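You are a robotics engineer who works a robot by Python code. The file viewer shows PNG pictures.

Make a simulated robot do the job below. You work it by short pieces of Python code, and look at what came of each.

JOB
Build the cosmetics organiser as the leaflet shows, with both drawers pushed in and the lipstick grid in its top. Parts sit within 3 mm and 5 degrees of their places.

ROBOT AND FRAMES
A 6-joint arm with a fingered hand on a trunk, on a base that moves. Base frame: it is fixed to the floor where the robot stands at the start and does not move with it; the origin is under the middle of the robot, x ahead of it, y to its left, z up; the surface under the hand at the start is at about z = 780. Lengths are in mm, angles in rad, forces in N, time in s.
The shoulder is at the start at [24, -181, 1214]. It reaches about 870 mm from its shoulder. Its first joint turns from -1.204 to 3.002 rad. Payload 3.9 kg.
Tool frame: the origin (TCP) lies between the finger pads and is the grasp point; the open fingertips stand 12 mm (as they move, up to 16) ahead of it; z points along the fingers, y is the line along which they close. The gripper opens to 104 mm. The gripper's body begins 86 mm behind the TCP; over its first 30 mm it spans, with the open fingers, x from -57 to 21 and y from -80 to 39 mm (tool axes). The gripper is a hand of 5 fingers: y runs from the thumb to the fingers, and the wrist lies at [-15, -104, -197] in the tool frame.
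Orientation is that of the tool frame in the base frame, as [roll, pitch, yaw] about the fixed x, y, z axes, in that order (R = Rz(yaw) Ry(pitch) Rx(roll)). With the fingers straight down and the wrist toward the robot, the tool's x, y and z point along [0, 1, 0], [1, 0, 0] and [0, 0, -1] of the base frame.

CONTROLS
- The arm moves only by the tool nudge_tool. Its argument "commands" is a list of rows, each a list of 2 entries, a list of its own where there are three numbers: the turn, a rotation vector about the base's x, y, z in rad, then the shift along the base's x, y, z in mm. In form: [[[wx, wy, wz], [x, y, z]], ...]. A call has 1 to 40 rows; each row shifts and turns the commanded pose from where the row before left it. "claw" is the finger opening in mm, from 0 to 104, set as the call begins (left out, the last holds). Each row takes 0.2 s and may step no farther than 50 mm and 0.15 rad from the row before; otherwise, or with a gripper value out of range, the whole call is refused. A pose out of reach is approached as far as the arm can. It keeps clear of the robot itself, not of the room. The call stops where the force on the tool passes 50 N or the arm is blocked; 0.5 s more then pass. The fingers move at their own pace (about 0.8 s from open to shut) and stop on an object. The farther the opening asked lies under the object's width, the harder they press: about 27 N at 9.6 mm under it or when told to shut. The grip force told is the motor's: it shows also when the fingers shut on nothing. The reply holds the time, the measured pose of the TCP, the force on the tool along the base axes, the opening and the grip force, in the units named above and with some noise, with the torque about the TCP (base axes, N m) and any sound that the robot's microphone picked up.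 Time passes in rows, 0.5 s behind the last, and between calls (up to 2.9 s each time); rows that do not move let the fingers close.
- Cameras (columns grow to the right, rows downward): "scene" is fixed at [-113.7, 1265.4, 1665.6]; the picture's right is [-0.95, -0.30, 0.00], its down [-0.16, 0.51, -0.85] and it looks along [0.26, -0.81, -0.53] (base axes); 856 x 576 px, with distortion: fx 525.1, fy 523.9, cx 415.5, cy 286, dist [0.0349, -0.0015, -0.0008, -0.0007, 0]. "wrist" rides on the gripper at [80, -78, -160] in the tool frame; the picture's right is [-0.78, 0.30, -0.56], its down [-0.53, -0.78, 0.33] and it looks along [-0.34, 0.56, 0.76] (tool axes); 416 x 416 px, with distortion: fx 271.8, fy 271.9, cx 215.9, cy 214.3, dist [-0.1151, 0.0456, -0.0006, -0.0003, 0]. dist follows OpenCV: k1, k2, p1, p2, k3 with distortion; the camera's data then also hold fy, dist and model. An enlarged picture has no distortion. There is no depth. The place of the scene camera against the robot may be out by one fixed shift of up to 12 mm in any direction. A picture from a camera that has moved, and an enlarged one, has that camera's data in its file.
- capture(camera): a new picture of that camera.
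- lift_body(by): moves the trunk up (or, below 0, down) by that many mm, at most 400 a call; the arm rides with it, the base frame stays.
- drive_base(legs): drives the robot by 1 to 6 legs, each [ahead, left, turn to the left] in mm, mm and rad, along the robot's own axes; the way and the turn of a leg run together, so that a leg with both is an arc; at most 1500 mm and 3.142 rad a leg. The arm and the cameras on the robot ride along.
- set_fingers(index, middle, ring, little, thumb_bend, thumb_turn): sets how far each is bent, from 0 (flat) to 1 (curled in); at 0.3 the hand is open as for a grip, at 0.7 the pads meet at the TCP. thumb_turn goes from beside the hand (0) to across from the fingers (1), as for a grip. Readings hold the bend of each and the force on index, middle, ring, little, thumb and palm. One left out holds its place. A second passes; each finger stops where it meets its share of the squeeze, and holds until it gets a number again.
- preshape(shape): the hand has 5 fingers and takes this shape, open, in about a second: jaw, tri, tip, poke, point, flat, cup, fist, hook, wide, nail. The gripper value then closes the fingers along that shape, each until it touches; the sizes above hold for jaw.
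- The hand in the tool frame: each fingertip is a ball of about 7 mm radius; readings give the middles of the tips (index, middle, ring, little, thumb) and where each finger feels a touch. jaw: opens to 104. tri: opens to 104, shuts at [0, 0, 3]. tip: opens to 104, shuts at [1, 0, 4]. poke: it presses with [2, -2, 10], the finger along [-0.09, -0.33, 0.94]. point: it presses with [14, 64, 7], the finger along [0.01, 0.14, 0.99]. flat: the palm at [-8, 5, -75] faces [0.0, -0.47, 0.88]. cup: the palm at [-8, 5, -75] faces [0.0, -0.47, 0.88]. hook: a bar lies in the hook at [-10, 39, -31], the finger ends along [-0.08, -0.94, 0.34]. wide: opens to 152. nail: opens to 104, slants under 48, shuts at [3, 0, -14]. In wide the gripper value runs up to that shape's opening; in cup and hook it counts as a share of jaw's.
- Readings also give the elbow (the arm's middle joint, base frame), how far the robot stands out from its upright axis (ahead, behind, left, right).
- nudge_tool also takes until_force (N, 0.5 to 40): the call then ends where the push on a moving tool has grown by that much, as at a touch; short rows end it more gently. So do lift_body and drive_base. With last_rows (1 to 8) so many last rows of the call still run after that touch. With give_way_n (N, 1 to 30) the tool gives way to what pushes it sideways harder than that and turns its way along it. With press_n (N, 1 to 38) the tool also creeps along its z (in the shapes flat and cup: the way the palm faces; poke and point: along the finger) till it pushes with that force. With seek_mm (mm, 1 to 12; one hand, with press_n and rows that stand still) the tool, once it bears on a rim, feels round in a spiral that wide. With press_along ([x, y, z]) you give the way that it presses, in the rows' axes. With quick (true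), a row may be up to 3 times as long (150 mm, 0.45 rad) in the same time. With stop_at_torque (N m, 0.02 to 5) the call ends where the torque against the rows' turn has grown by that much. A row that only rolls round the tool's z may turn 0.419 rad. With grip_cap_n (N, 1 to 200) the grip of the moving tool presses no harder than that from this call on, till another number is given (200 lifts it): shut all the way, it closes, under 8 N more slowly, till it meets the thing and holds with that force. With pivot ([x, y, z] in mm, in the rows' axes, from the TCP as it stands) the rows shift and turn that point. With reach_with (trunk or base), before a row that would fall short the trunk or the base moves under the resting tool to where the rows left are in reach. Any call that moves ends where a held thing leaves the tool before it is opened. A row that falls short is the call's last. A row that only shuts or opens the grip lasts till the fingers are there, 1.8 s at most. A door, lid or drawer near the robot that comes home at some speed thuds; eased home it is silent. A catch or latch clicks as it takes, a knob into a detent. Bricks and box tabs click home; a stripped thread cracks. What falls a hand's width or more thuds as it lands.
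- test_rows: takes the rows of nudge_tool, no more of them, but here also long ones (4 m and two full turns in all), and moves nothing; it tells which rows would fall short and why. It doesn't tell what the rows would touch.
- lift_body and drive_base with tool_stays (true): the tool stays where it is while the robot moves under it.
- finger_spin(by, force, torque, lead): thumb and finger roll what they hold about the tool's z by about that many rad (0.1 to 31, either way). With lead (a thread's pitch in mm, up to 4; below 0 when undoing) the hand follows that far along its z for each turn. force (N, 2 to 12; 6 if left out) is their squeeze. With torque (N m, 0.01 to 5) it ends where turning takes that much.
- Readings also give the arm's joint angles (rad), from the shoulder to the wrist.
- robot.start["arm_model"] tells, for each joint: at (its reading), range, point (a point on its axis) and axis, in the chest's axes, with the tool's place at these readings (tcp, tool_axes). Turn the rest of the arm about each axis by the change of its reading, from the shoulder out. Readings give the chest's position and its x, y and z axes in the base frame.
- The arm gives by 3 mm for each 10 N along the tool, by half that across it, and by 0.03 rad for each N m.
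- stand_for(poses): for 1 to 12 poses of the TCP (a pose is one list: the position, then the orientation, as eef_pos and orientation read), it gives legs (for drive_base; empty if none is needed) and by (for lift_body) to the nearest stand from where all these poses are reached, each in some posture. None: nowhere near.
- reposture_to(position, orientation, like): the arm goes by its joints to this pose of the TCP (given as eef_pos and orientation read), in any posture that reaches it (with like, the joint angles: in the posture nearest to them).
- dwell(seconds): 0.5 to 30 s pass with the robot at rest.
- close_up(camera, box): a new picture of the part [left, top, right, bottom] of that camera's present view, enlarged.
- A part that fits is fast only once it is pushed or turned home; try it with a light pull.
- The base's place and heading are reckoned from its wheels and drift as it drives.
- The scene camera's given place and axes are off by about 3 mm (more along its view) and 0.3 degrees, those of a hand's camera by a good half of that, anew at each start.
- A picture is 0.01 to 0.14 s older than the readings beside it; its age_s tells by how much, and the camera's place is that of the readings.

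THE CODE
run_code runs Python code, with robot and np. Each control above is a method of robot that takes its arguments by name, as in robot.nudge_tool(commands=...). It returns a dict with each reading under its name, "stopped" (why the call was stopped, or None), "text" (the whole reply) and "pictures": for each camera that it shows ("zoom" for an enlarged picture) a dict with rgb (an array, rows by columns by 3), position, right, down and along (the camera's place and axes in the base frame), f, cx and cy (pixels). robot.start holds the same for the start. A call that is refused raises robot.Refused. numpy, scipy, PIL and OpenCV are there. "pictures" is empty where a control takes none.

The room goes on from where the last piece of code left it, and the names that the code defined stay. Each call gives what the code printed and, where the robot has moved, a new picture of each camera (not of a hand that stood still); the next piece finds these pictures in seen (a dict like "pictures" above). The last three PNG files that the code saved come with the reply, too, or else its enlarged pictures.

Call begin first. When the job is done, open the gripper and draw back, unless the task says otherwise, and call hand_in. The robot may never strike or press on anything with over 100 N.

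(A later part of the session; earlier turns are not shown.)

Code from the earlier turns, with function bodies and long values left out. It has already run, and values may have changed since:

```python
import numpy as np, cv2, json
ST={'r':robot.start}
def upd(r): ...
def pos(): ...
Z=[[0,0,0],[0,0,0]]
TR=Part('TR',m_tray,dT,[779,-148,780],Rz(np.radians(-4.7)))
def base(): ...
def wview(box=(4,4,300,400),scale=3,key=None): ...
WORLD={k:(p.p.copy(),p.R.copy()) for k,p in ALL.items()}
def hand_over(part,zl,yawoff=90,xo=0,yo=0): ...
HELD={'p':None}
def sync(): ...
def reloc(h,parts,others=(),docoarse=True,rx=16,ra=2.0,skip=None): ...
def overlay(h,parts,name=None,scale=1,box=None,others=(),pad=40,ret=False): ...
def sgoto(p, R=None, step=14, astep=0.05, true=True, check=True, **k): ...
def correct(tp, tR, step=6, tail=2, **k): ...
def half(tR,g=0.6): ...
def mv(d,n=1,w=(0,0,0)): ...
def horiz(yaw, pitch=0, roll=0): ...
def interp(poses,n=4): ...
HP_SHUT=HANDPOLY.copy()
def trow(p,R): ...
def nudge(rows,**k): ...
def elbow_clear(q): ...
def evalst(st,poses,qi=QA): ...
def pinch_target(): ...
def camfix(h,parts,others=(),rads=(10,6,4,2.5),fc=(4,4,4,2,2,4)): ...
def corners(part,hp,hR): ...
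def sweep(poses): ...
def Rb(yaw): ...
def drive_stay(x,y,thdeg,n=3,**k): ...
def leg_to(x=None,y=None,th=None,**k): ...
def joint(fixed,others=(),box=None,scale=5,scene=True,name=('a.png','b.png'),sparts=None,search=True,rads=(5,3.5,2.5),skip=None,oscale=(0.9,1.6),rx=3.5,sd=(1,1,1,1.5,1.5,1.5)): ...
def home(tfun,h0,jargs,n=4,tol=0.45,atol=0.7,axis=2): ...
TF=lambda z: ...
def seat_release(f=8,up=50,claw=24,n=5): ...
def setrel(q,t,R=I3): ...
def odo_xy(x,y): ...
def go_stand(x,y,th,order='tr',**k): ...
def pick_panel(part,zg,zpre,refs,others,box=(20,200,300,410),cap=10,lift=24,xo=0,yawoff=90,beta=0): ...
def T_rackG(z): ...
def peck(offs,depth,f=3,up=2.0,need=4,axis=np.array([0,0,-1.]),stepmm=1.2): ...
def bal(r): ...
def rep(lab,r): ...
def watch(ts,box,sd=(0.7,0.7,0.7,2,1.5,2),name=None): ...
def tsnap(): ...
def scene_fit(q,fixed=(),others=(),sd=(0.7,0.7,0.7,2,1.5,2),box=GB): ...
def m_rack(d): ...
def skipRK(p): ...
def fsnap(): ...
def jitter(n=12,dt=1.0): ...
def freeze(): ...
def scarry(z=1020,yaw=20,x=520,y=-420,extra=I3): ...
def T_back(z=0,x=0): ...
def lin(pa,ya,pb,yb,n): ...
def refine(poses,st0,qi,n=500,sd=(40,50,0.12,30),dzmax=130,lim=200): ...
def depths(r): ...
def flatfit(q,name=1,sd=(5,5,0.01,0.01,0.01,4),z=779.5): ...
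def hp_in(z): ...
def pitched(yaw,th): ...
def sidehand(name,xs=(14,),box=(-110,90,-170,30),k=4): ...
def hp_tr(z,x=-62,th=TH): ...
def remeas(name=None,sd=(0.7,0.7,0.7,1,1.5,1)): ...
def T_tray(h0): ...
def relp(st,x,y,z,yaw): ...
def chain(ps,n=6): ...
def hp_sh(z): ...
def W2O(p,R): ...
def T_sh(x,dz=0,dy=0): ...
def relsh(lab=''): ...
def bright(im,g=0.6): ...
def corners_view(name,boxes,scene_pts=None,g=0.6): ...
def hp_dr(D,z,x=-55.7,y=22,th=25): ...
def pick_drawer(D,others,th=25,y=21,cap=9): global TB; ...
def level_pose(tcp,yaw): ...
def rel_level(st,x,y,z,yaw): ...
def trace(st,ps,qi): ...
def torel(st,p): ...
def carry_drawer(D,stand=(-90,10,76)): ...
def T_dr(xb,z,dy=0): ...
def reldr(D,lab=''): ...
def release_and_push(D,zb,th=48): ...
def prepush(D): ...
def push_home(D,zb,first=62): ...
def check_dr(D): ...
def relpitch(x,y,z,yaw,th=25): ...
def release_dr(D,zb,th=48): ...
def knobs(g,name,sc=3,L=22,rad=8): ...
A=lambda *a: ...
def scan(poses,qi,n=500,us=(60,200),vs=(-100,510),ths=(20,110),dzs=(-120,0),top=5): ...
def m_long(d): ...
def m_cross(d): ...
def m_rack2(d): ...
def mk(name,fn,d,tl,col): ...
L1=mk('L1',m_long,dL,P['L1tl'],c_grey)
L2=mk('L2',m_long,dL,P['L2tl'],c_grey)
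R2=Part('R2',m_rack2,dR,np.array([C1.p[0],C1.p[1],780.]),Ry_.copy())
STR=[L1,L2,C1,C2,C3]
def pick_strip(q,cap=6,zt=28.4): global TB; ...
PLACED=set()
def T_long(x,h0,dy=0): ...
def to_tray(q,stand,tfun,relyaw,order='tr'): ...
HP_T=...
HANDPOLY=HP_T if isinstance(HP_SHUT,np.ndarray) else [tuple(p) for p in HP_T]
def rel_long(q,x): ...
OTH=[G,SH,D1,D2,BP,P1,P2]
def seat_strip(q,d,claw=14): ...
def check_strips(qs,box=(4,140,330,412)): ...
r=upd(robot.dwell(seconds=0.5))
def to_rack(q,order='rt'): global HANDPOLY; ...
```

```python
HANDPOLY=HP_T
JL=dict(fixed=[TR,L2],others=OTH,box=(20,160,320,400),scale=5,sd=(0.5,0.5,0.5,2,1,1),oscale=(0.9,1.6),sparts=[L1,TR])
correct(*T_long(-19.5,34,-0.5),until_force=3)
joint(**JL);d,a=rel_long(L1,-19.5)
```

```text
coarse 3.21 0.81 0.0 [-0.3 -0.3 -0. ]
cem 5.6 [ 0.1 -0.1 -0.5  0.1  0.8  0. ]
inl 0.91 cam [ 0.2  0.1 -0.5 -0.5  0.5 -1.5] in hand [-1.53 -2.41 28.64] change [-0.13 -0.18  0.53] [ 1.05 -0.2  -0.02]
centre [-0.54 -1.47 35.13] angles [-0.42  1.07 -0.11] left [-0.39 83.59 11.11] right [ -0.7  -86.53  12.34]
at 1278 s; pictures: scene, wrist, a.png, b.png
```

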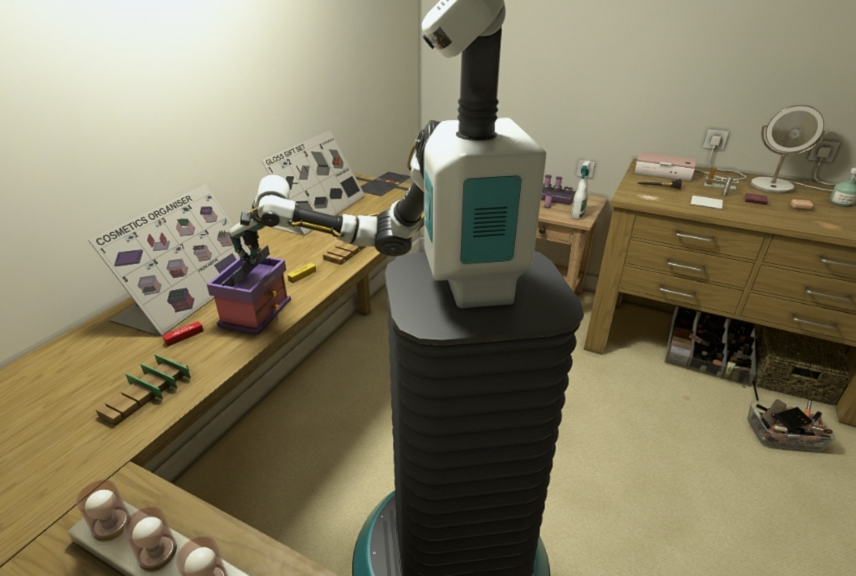

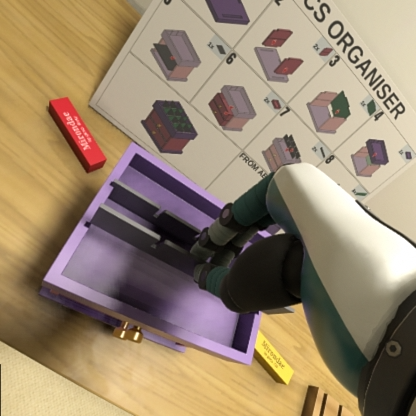

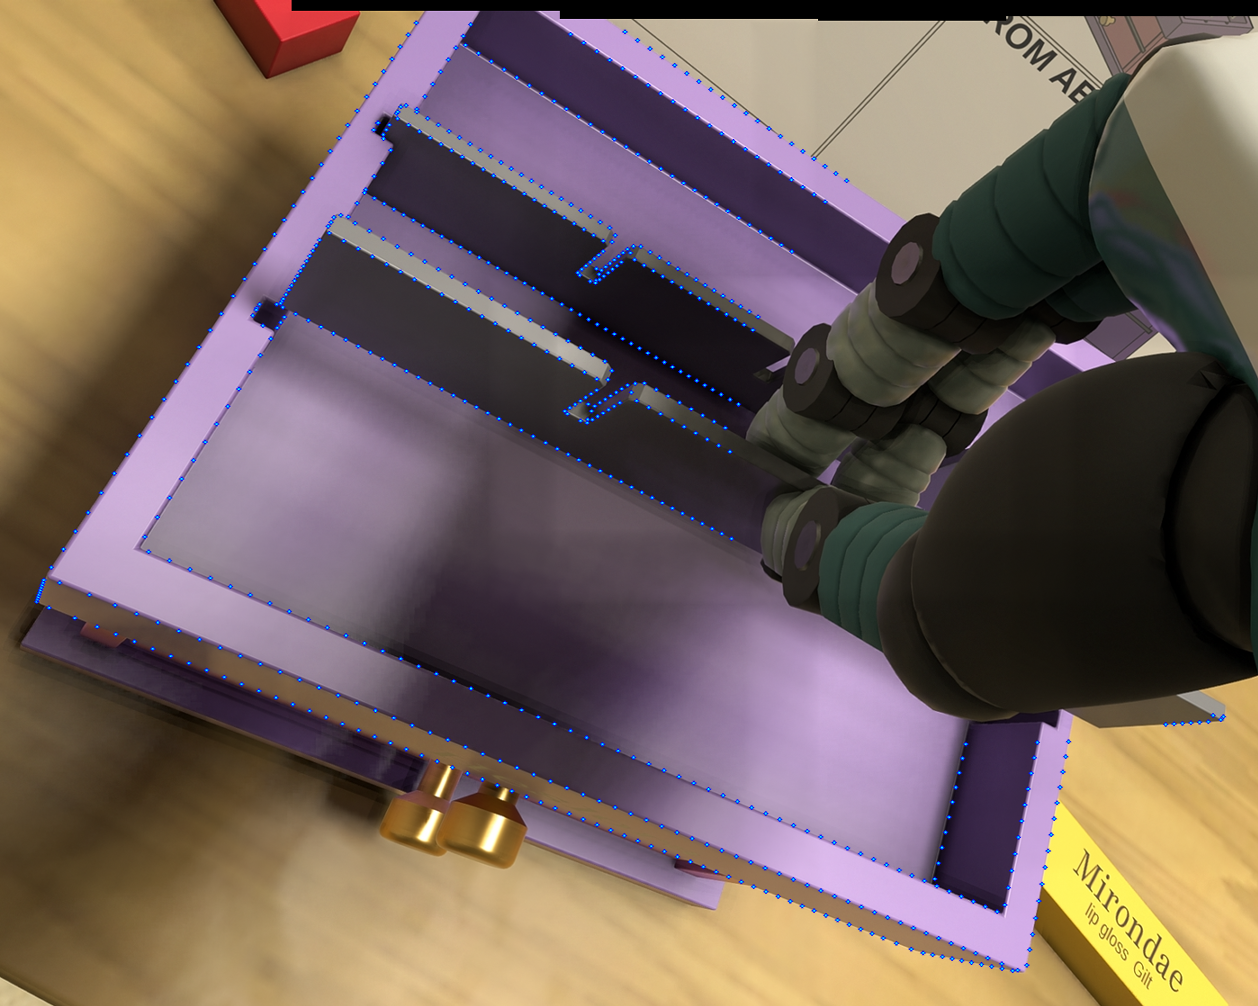

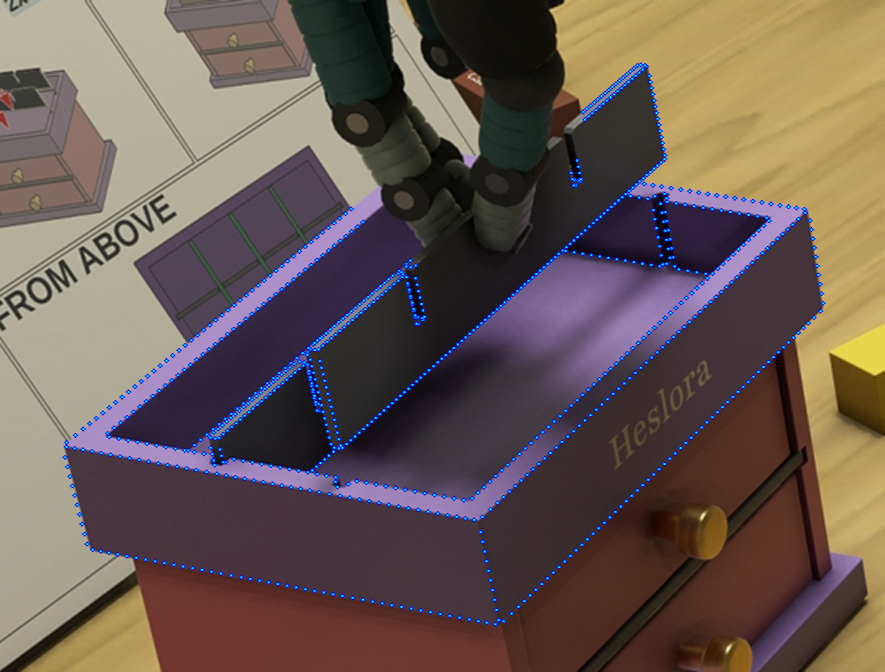

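```python
correct(*T_long(-19.5,26.5,-0.3),until_force=3)
upd(robot.dwell(seconds=0.5))
joint(**JL);d,a=rel_long(L1,-19.5)
```

```text
coarse 3.15 0.68 0.0 [0.  0.7 0. ]
cem 5.4 [ 0.   0.  -0.2 -0.  -0.5 -0. ]
inl 0.92 cam [-0.2  0.  -0.1  0.6 -0.6  1.3] in hand [-1.49 -2.45 28.64] change [ 0.04 -0.04  0.  ] [ 0.06  0.07 -0.02]
centre [-0.34  0.05 25.49] angles [ 0.13  0.06 -0.06] left [-0.25 85.11  2.28] right [ -0.43 -85.02   1.89]
at 1280 s; pictures: scene, wrist, a.png, b.png
```

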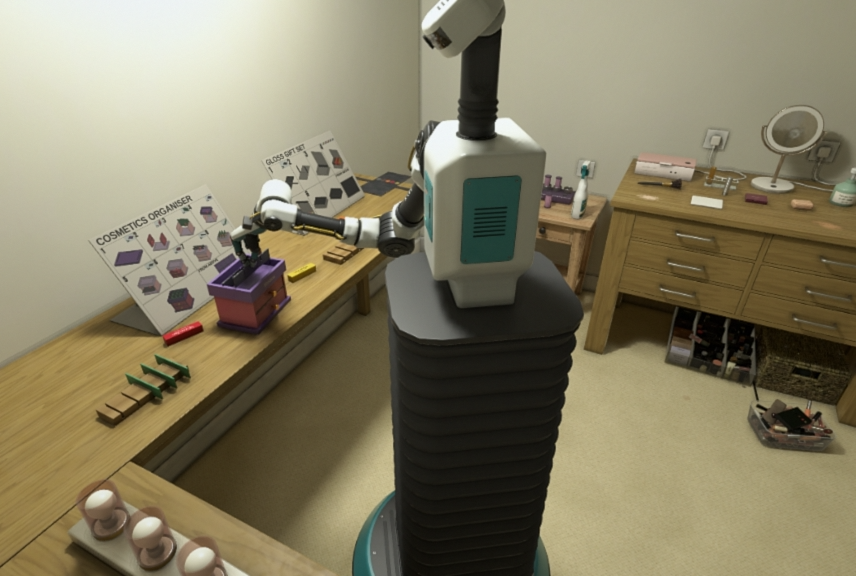

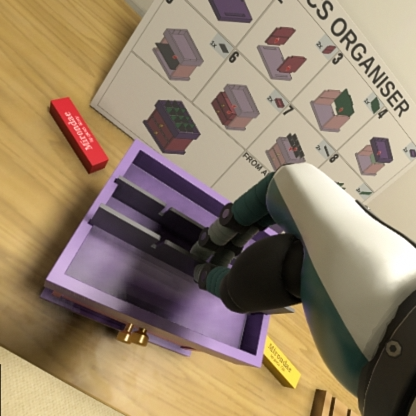

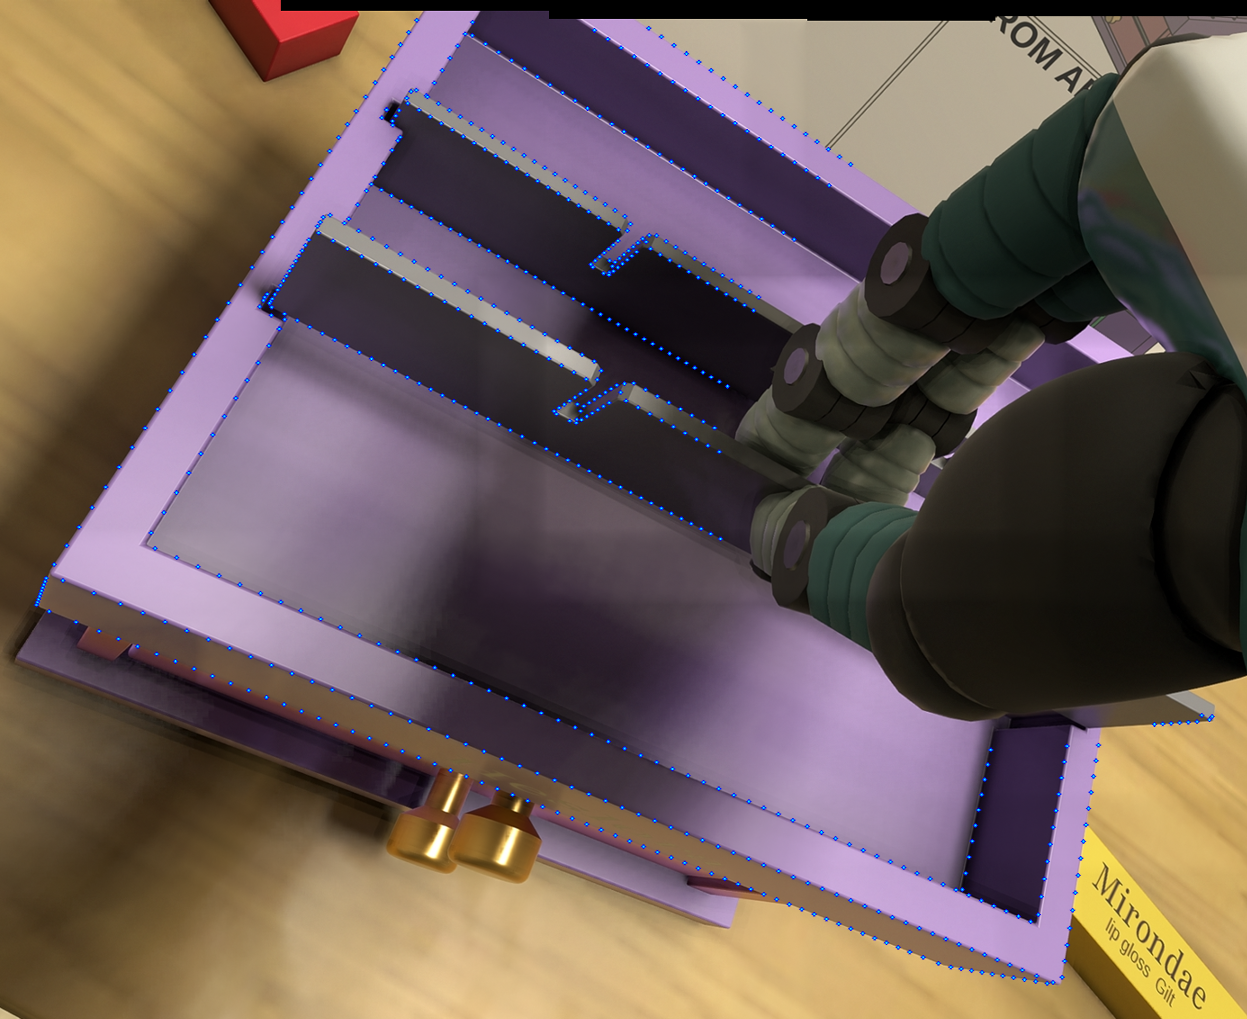

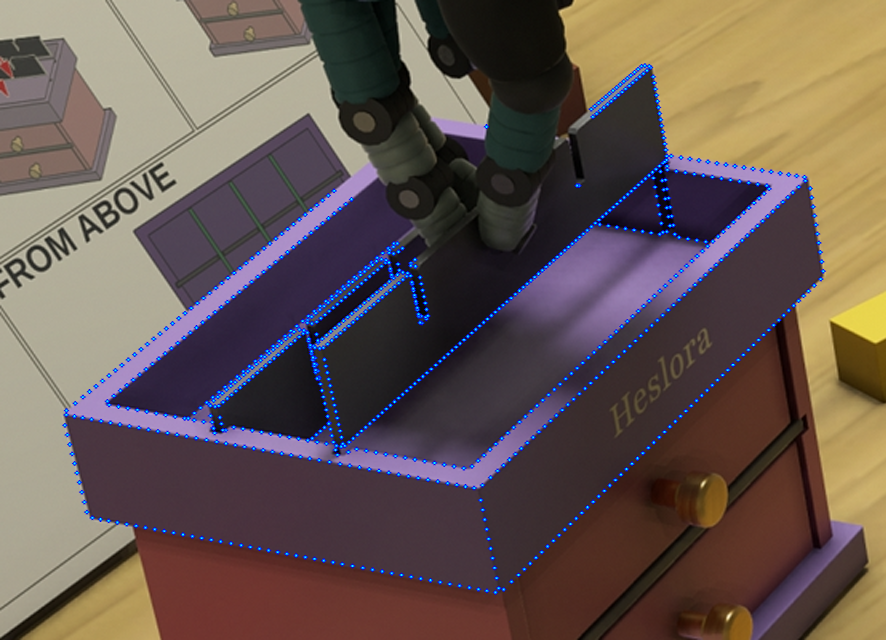

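```python
r=nudge(mv(TR.R@[0.3,-0.3,0],1)+[Z]+mv([0,0,-7],7)+[Z]*2,until_force=1.5);print(r['stopped'],r['force']);rep('',r)
joint(**JL);d,a=rel_long(L1,-19.5)
```

```text
stopped in row 6: the force on the tool changed by as much as was asked; the commanded pose now lies on the row's line, as far along as the tool got [-0.3, 0.0, -0.1]
 ff [1.9, 1.4, 0.0, 0.0, 3.2] y [4.2, 5.0, -8.4, -6.5, -7.1] z [3.8, 3.6] 3.4 bal 4.0 gap 0.2 [0.7, 0.71, 1.0, 1.0, 0.7, 1.0]
coarse 2.79 0.78 0.29999999999999993 [0.  0.7 0. ]
cem 5.33 [-0.6  0.1  1.2 -0.1 -0.6  0.1]
inl 0.91 cam [-0.7 -0.1  1.5  0.1 -0.6  4.4] in hand [-1.68 -2.59 28.56] change [-0.19 -0.14 -0.08] [ 0.24 -0.24 -0.07]
centre [ 0.33  0.63 23.76] angles [-0.12  0.32 -0.01] left [ 0.34 85.69  0.19] right [  0.31 -84.43   0.54]
at 1282 s; pictures: scene, wrist, a.png, b.png
```

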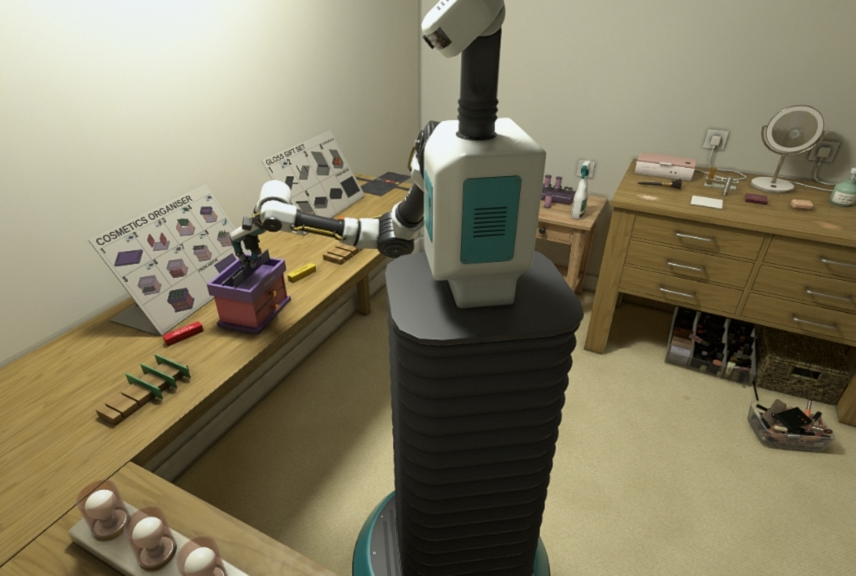

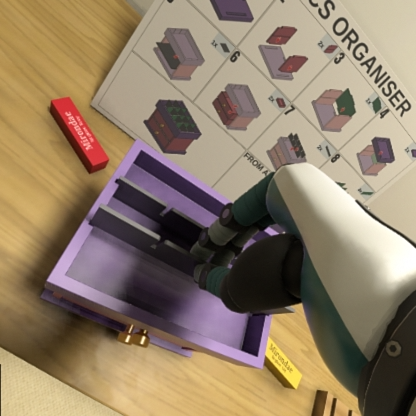

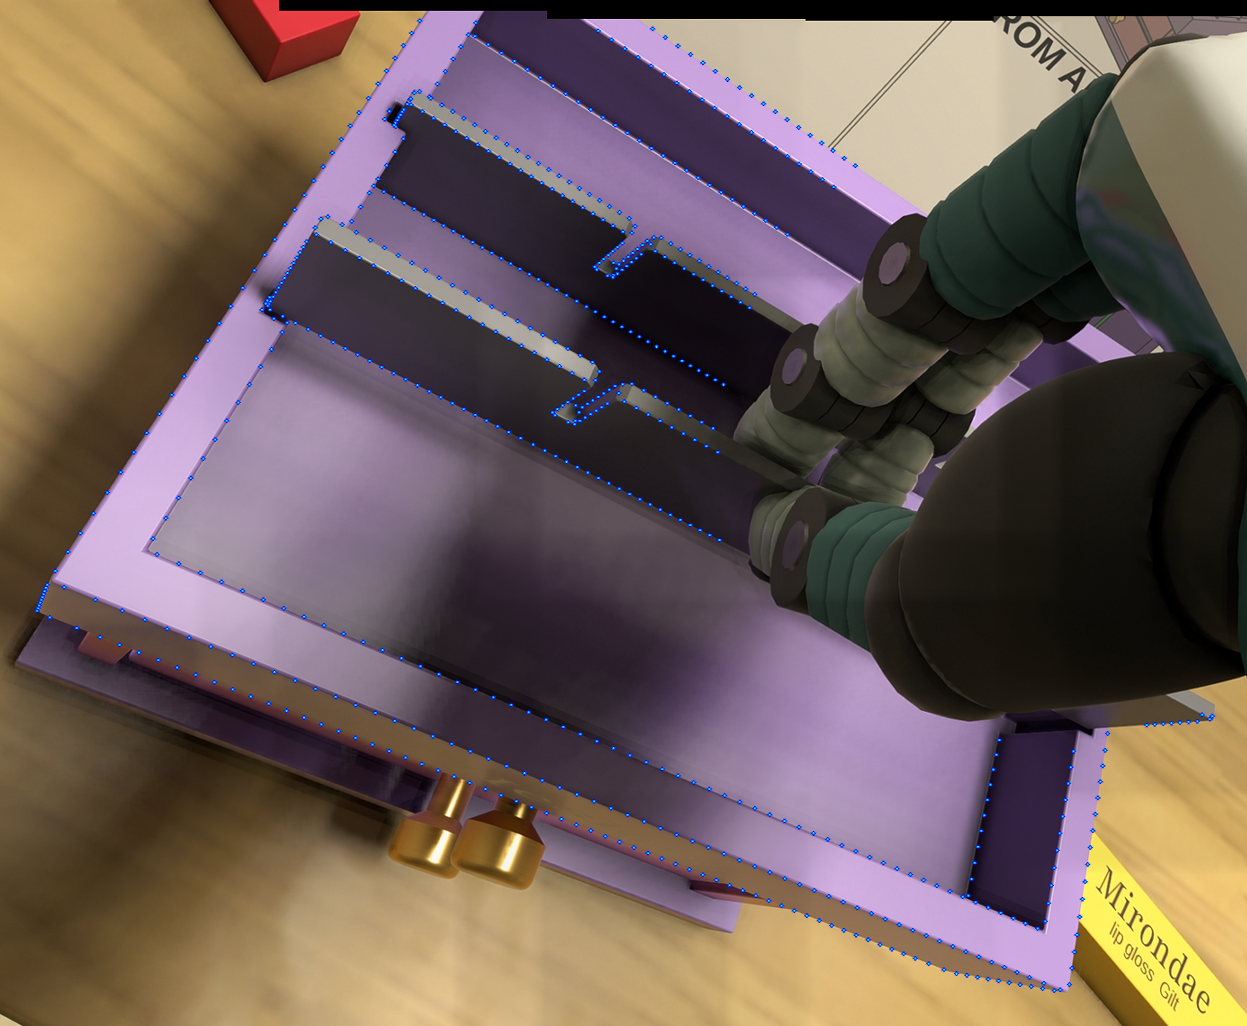

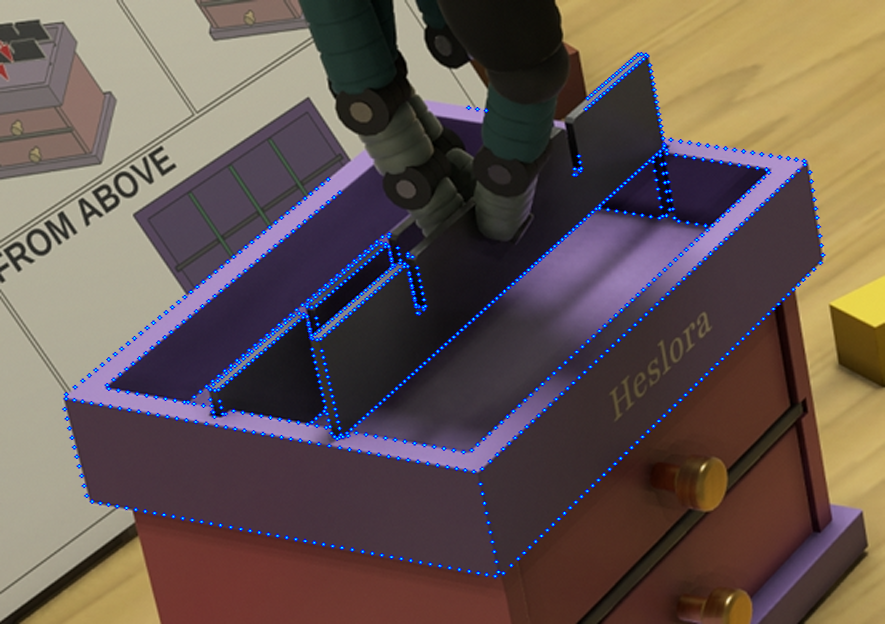

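```python
from PIL import Image
def zoomsave(cam,box,name,up=1):
    r=robot.close_up(camera=cam,box=list(box));im=r['pictures']['zoom']['rgb'];I=Image.fromarray(im)
    if up!=1: I=I.resize((int(I.width*up),int(I.height*up)),Image.BICUBIC)
    a=np.asarray(I).astype(float)/255;a=(a**0.7*255).astype(np.uint8);Image.fromarray(a).save(name);return r['pictures']['zoom']
zoomsave('wrist',(65,200,115,250),'a.png')
zoomsave('wrist',(240,285,300,335),'b.png')
zoomsave('scene',(215,235,285,300),'c.png')
print(TR.d, L1.d)
```

```text
{'D': np.float64(132.0718955218458), 'W': np.float64(179.89037272428703), 'H': np.float64(34.102373217593296), 'w': np.float64(7.951684240794968), 'fl': np.float64(10.678442405696819), 'gw': np.float64(4.075283468811475), 'gs': np.float64(39.018773537303446), 'gd': np.float64(4.154659149538362)} {'L': np.float64(170.1238528736914), 't': np.float64(3.0036458926931684), 'H': np.float64(31.365000506106163), 'sp': np.float64(40.86624219478299), 'sw': np.float64(3.891238125554822), 'sd': np.float64(16.341373821614653)}
at 1282 s; pictures: a.png, b.png, c.png
```

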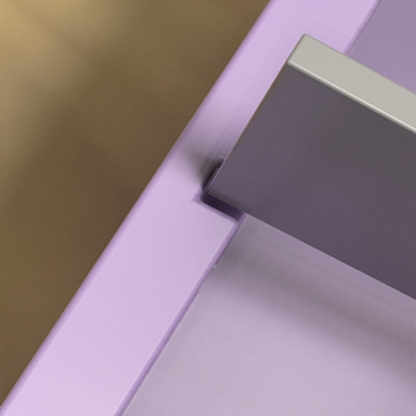

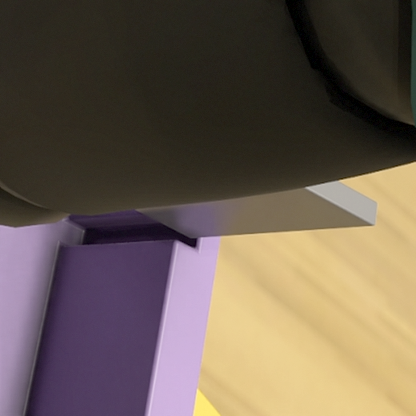

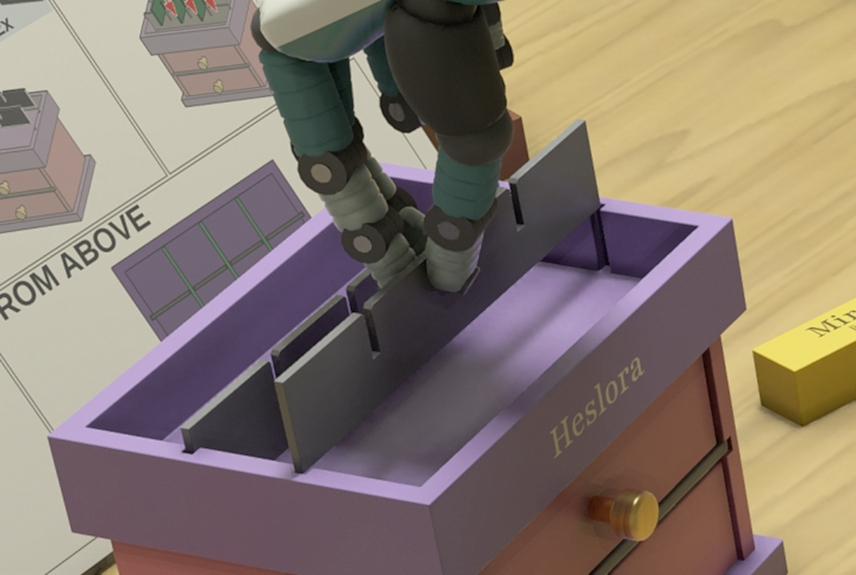

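```python
p0=pos().copy()
r=nudge(mv([0,0,1.2],1)+mv(TR.R@[-0.7,-0.7,0],1)+[Z]*3);print(pos()-p0)
r=nudge(mv([0,0,-7],7)+[Z]*2,until_force=1.5);print(r['stopped'],r['force'],pos()-p0);rep('',r)
joint(**JL);d,a=rel_long(L1,-19.5)
```

```text
[-1.9 -1.5  0.9]
None [-0.1, 0.0, 0.6] [-0.2 -1.7 -5.7]
 ff [1.7, 1.6, 0.0, 0.0, 3.6] y [4.2, 5.0, -8.4, -6.5, -7.1] z [3.8, 3.6] 3.4 bal 0.5 gap 0.2 [0.7, 0.71, 1.0, 1.0, 0.7, 1.0]
coarse 3.05 0.71 0.0 [-0.3 -1.  -0. ]
cem 5.41 [ 0.1 -0.1 -0.8 -4.  -0.  -0.1]
inl 0.90 cam [ 0.5 -0.1 -0.9 -0.1  1.  -0.7] in hand [-3.48 -2.37 28.35] change [-1.8   0.23 -0.21] [-0.58 -4.01 -0.  ]
centre [-0.44 -3.18 18.28] angles [-4.19 -0.16 -0.01] left [ -0.42  81.65 -11.34] right [ -0.45 -88.01   1.1 ]
at 1285 s; pictures: scene, wrist, a.png, b.png
```

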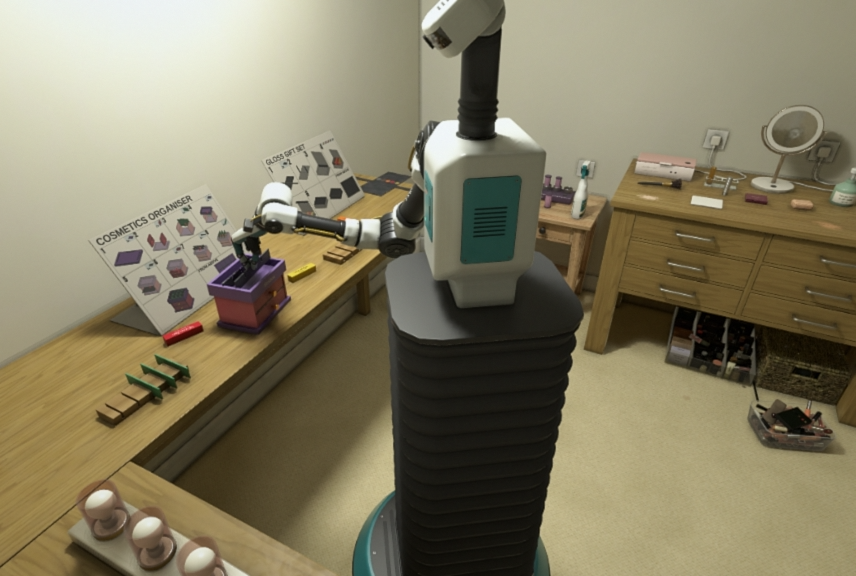

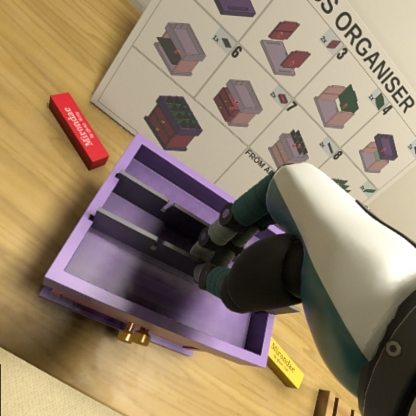

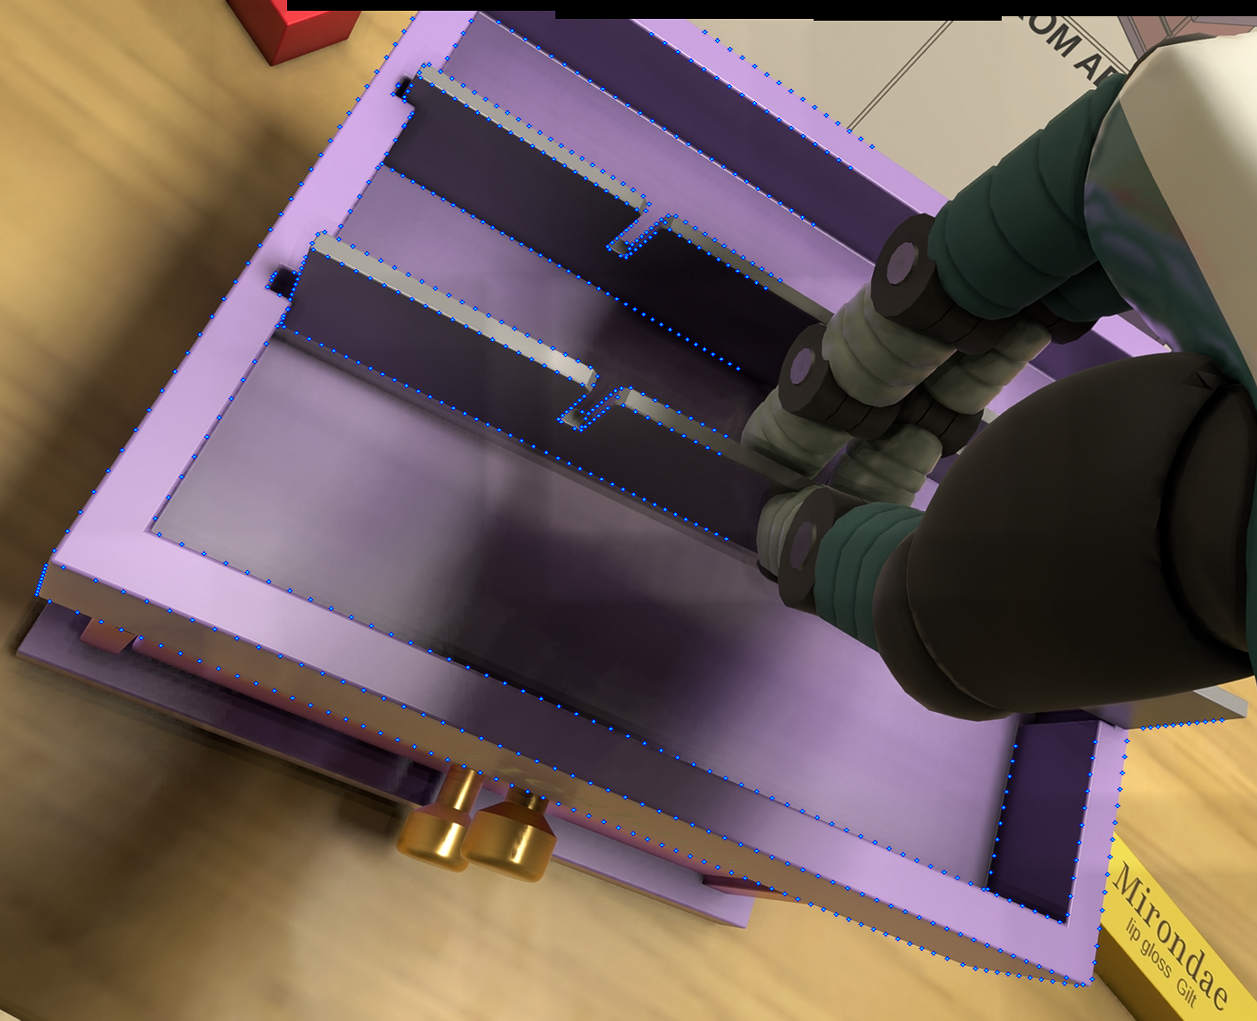

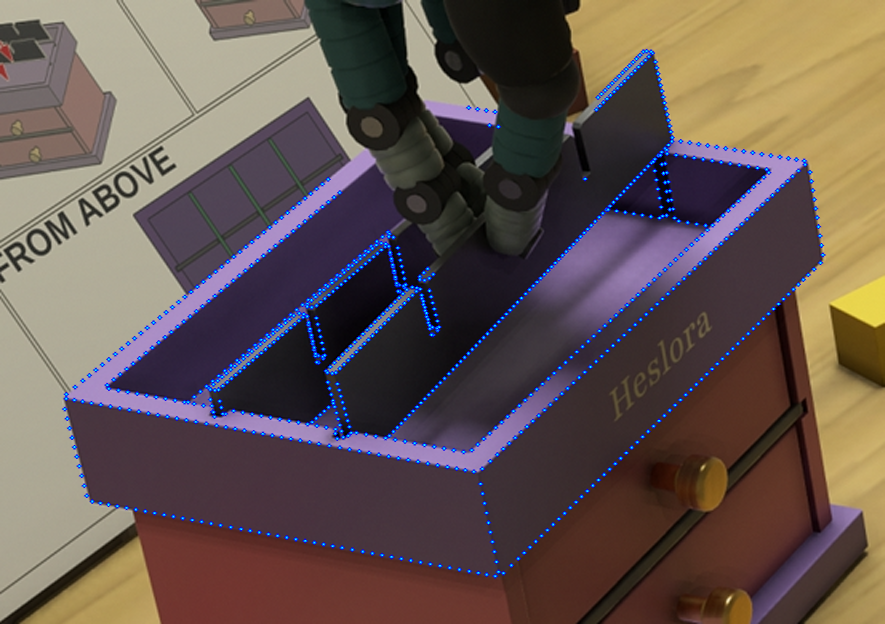

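```python
p0=pos().copy()
r=nudge(mv(TR.R@[0.2,2.7,0.4],4)+[Z]*3,until_force=2);print(r['stopped'],r['force'],pos()-p0)
joint(**JL);d,a=rel_long(L1,-19.5)
zoomsave('wrist',(240,285,300,335),'c.png');
```

```text
None [-0.6, -0.5, 0.4] [ 0.8  1.8 -0.2]
coarse 3.19 0.67 0.0 [1.1 0.4 0. ]
cem 5.81 [-0.  -0.4 -0.   2.4  1.   0. ]
inl 0.91 cam [ 0.  -0.1 -0.2  0.1 -0.2  1.1] in hand [-2.5  -2.96 28.55] change [ 0.98 -0.59  0.2 ] [ 1.3   2.44 -0.05]
centre [-0.06  0.66 18.43] angles [-1.66  1.06  0.08] left [-0.2  85.69 -7.44] right [  0.09 -84.36  -2.51]
at 1287 s; pictures: scene, wrist, a.png, b.png, c.png
```

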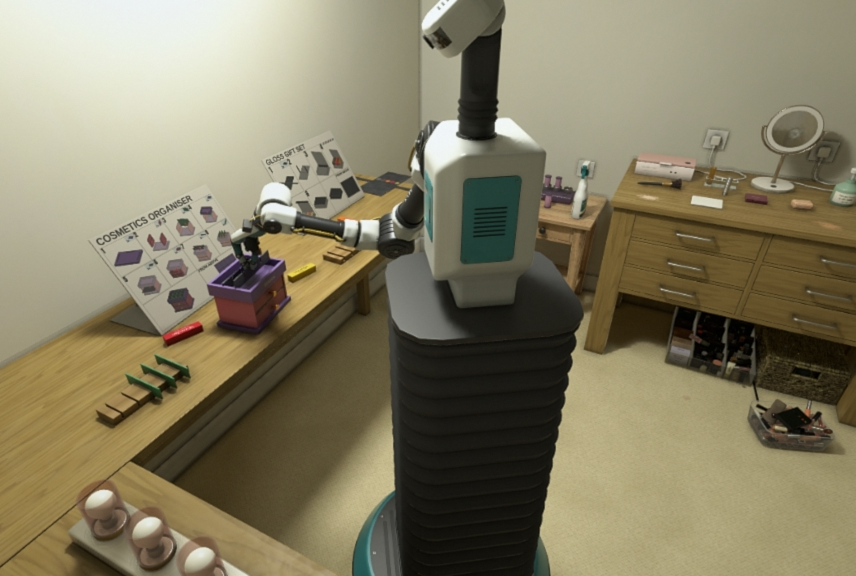

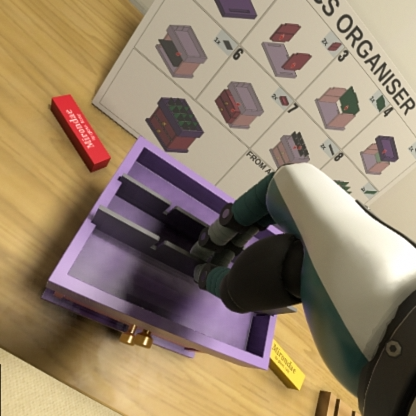

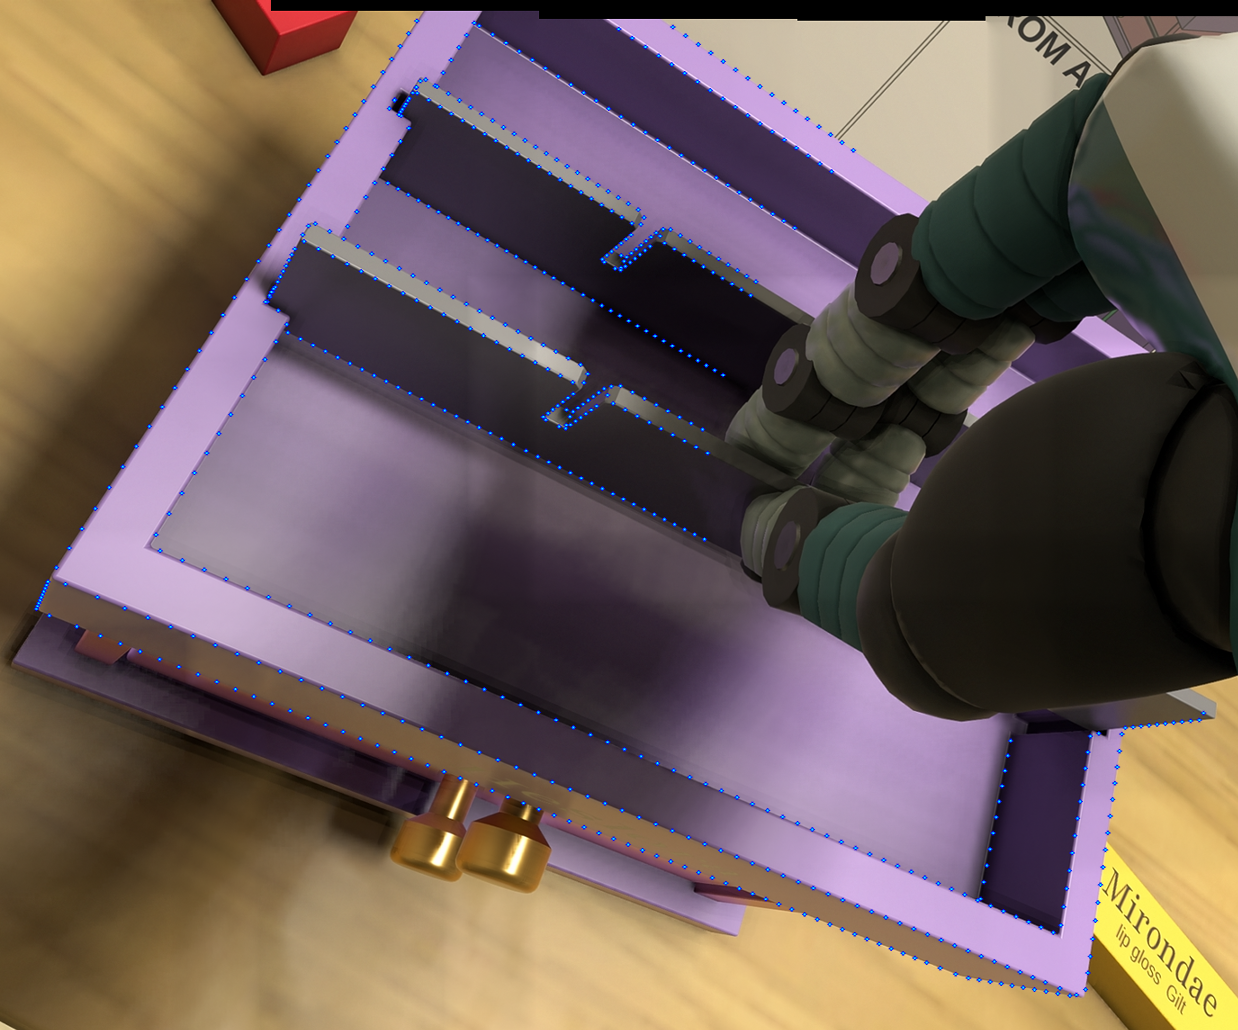

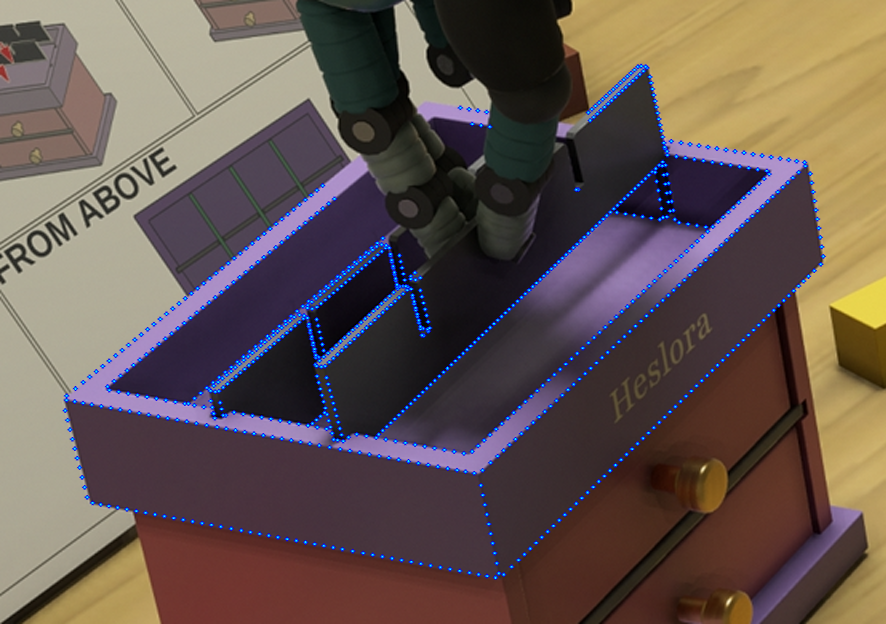

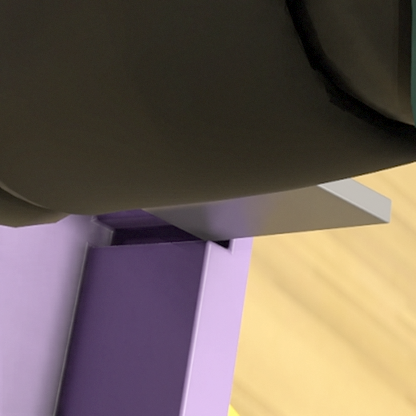

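```python
r=correct(*T_long(-19.5,11,-0.1),step=1.5,until_force=2);print(r['force'])
joint(**JL);d,a=rel_long(L1,-19.5)
```

```text
[-0.1, 0.0, -0.7]
coarse 3.25 0.58 0.0 [-1.4  0.7  0. ]
cem 5.57 [-0.1  0.  -0.1  0.6 -0.8 -0.2]
inl 0.91 cam [-0.4  0.  -0.   0.6 -1.4 -0.5] in hand [-2.17 -2.66 28.67] change [0.33 0.3  0.12] [-0.65  0.59  0.13]
centre [-0.34  0.47 11.8 ] angles [ 0.54 -0.73 -0.06] left [ -0.25  85.53 -10.8 ] right [ -0.43 -84.59 -12.41]
at 1289 s; pictures: scene, wrist, a.png, b.png
```

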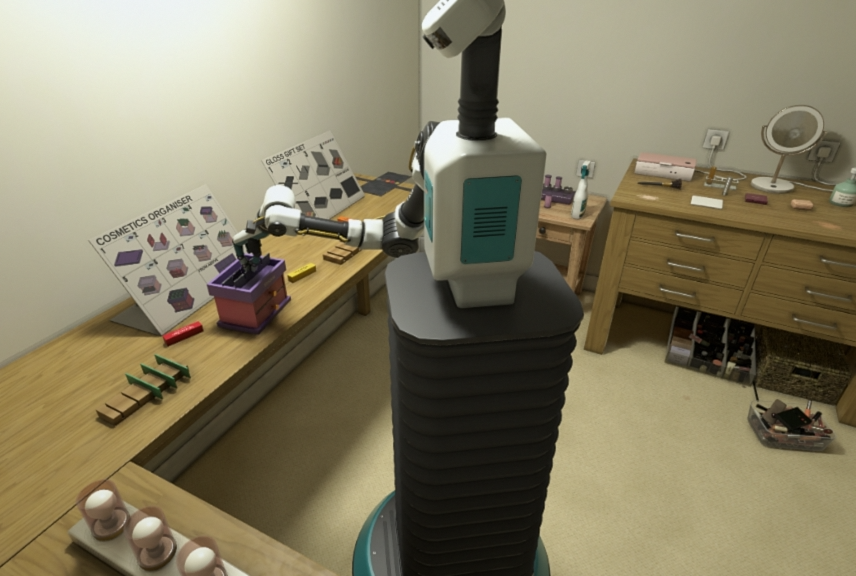

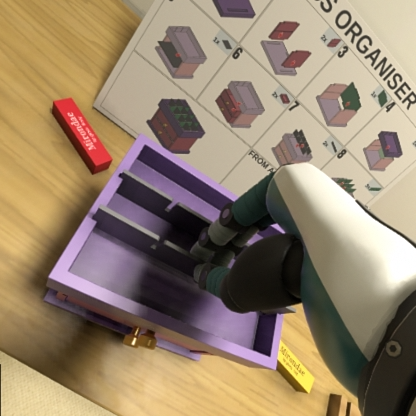

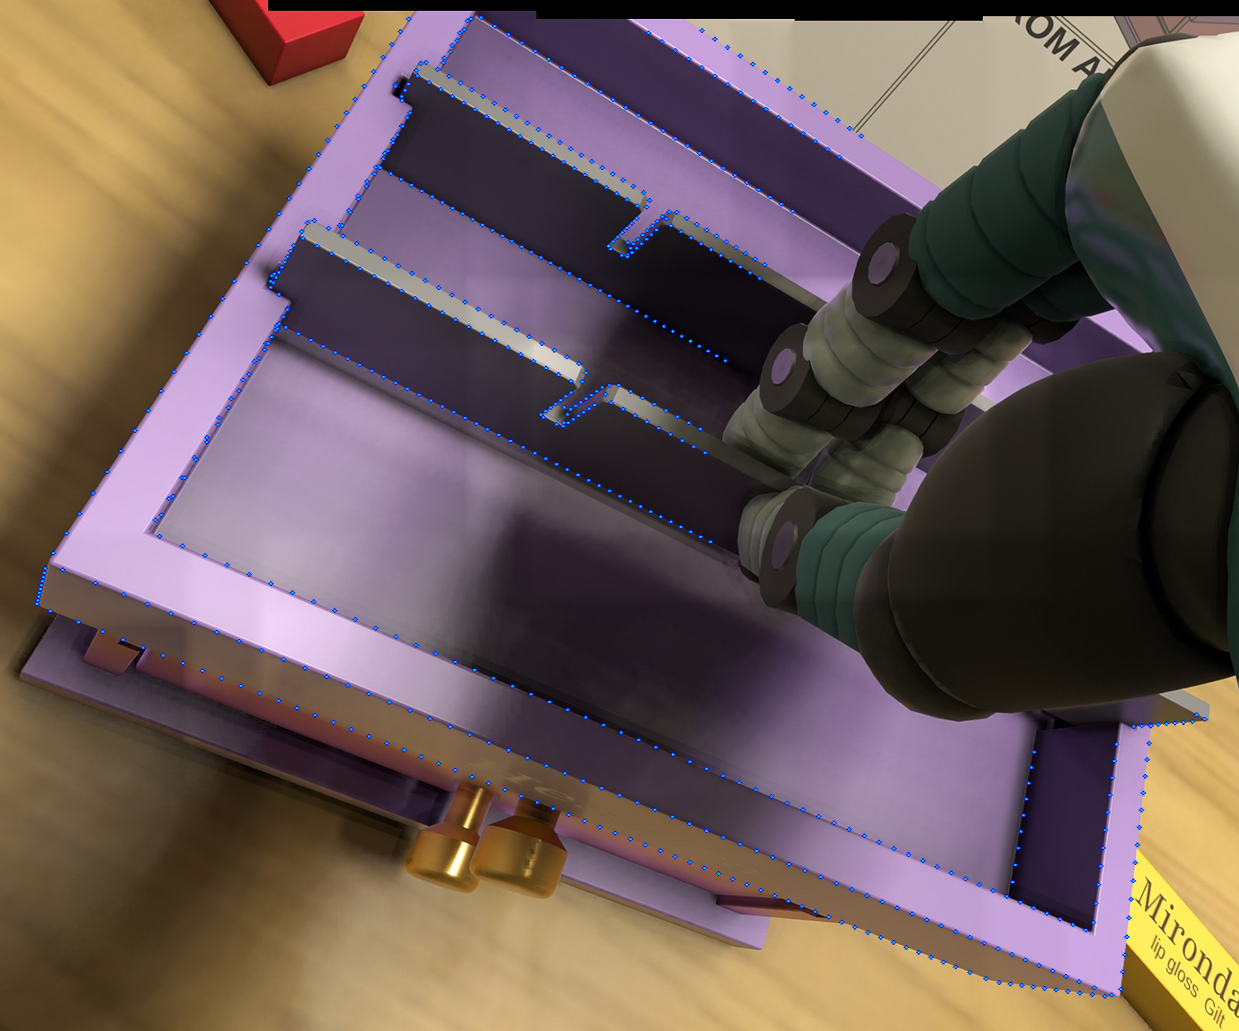

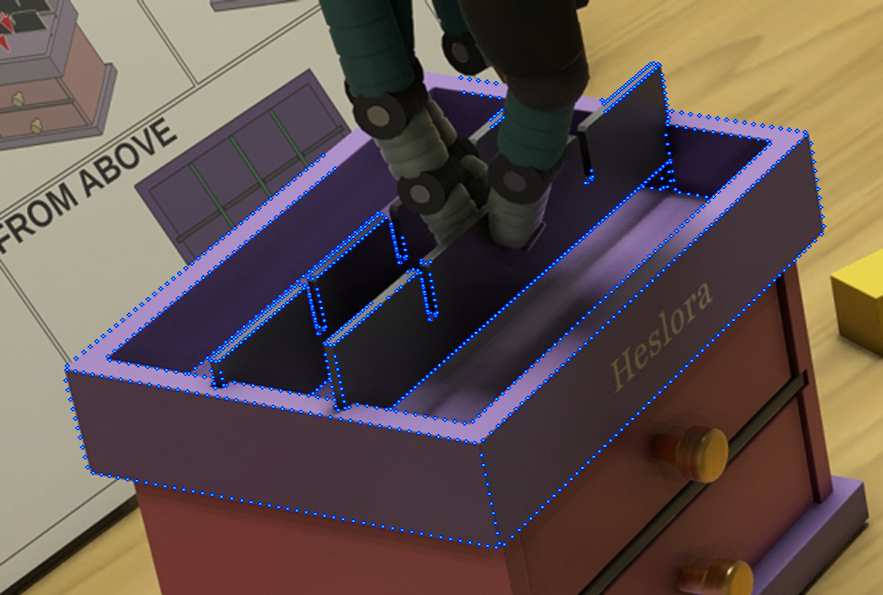

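```python
r=correct(*T_long(-19.5,3,-0.6),step=1.5,until_force=2);print(r['force'])
joint(**JL);d,a=rel_long(L1,-19.5)
```

```text
[-0.5, 0.3, -0.3]
coarse 3.21 0.71 0.0 [ 1.4 -0.7  0. ]
cem 4.83 [ 0.2 -0.  -0.9  0.5  1.3  0.3]
inl 0.89 cam [ 0.4  0.2 -0.5 -1.4  1.6  0.9] in hand [-2.02 -3.24 28.5 ] change [ 0.15 -0.58 -0.17] [ 1.07 -0.03 -0.1 ]
centre [-0.35 -0.32  1.98] angles [-0.13  1.22  0.05] left [ -0.42  84.75 -21.61] right [ -0.28 -85.38 -21.22]
at 1291 s; pictures: scene, wrist, a.png, b.png
```

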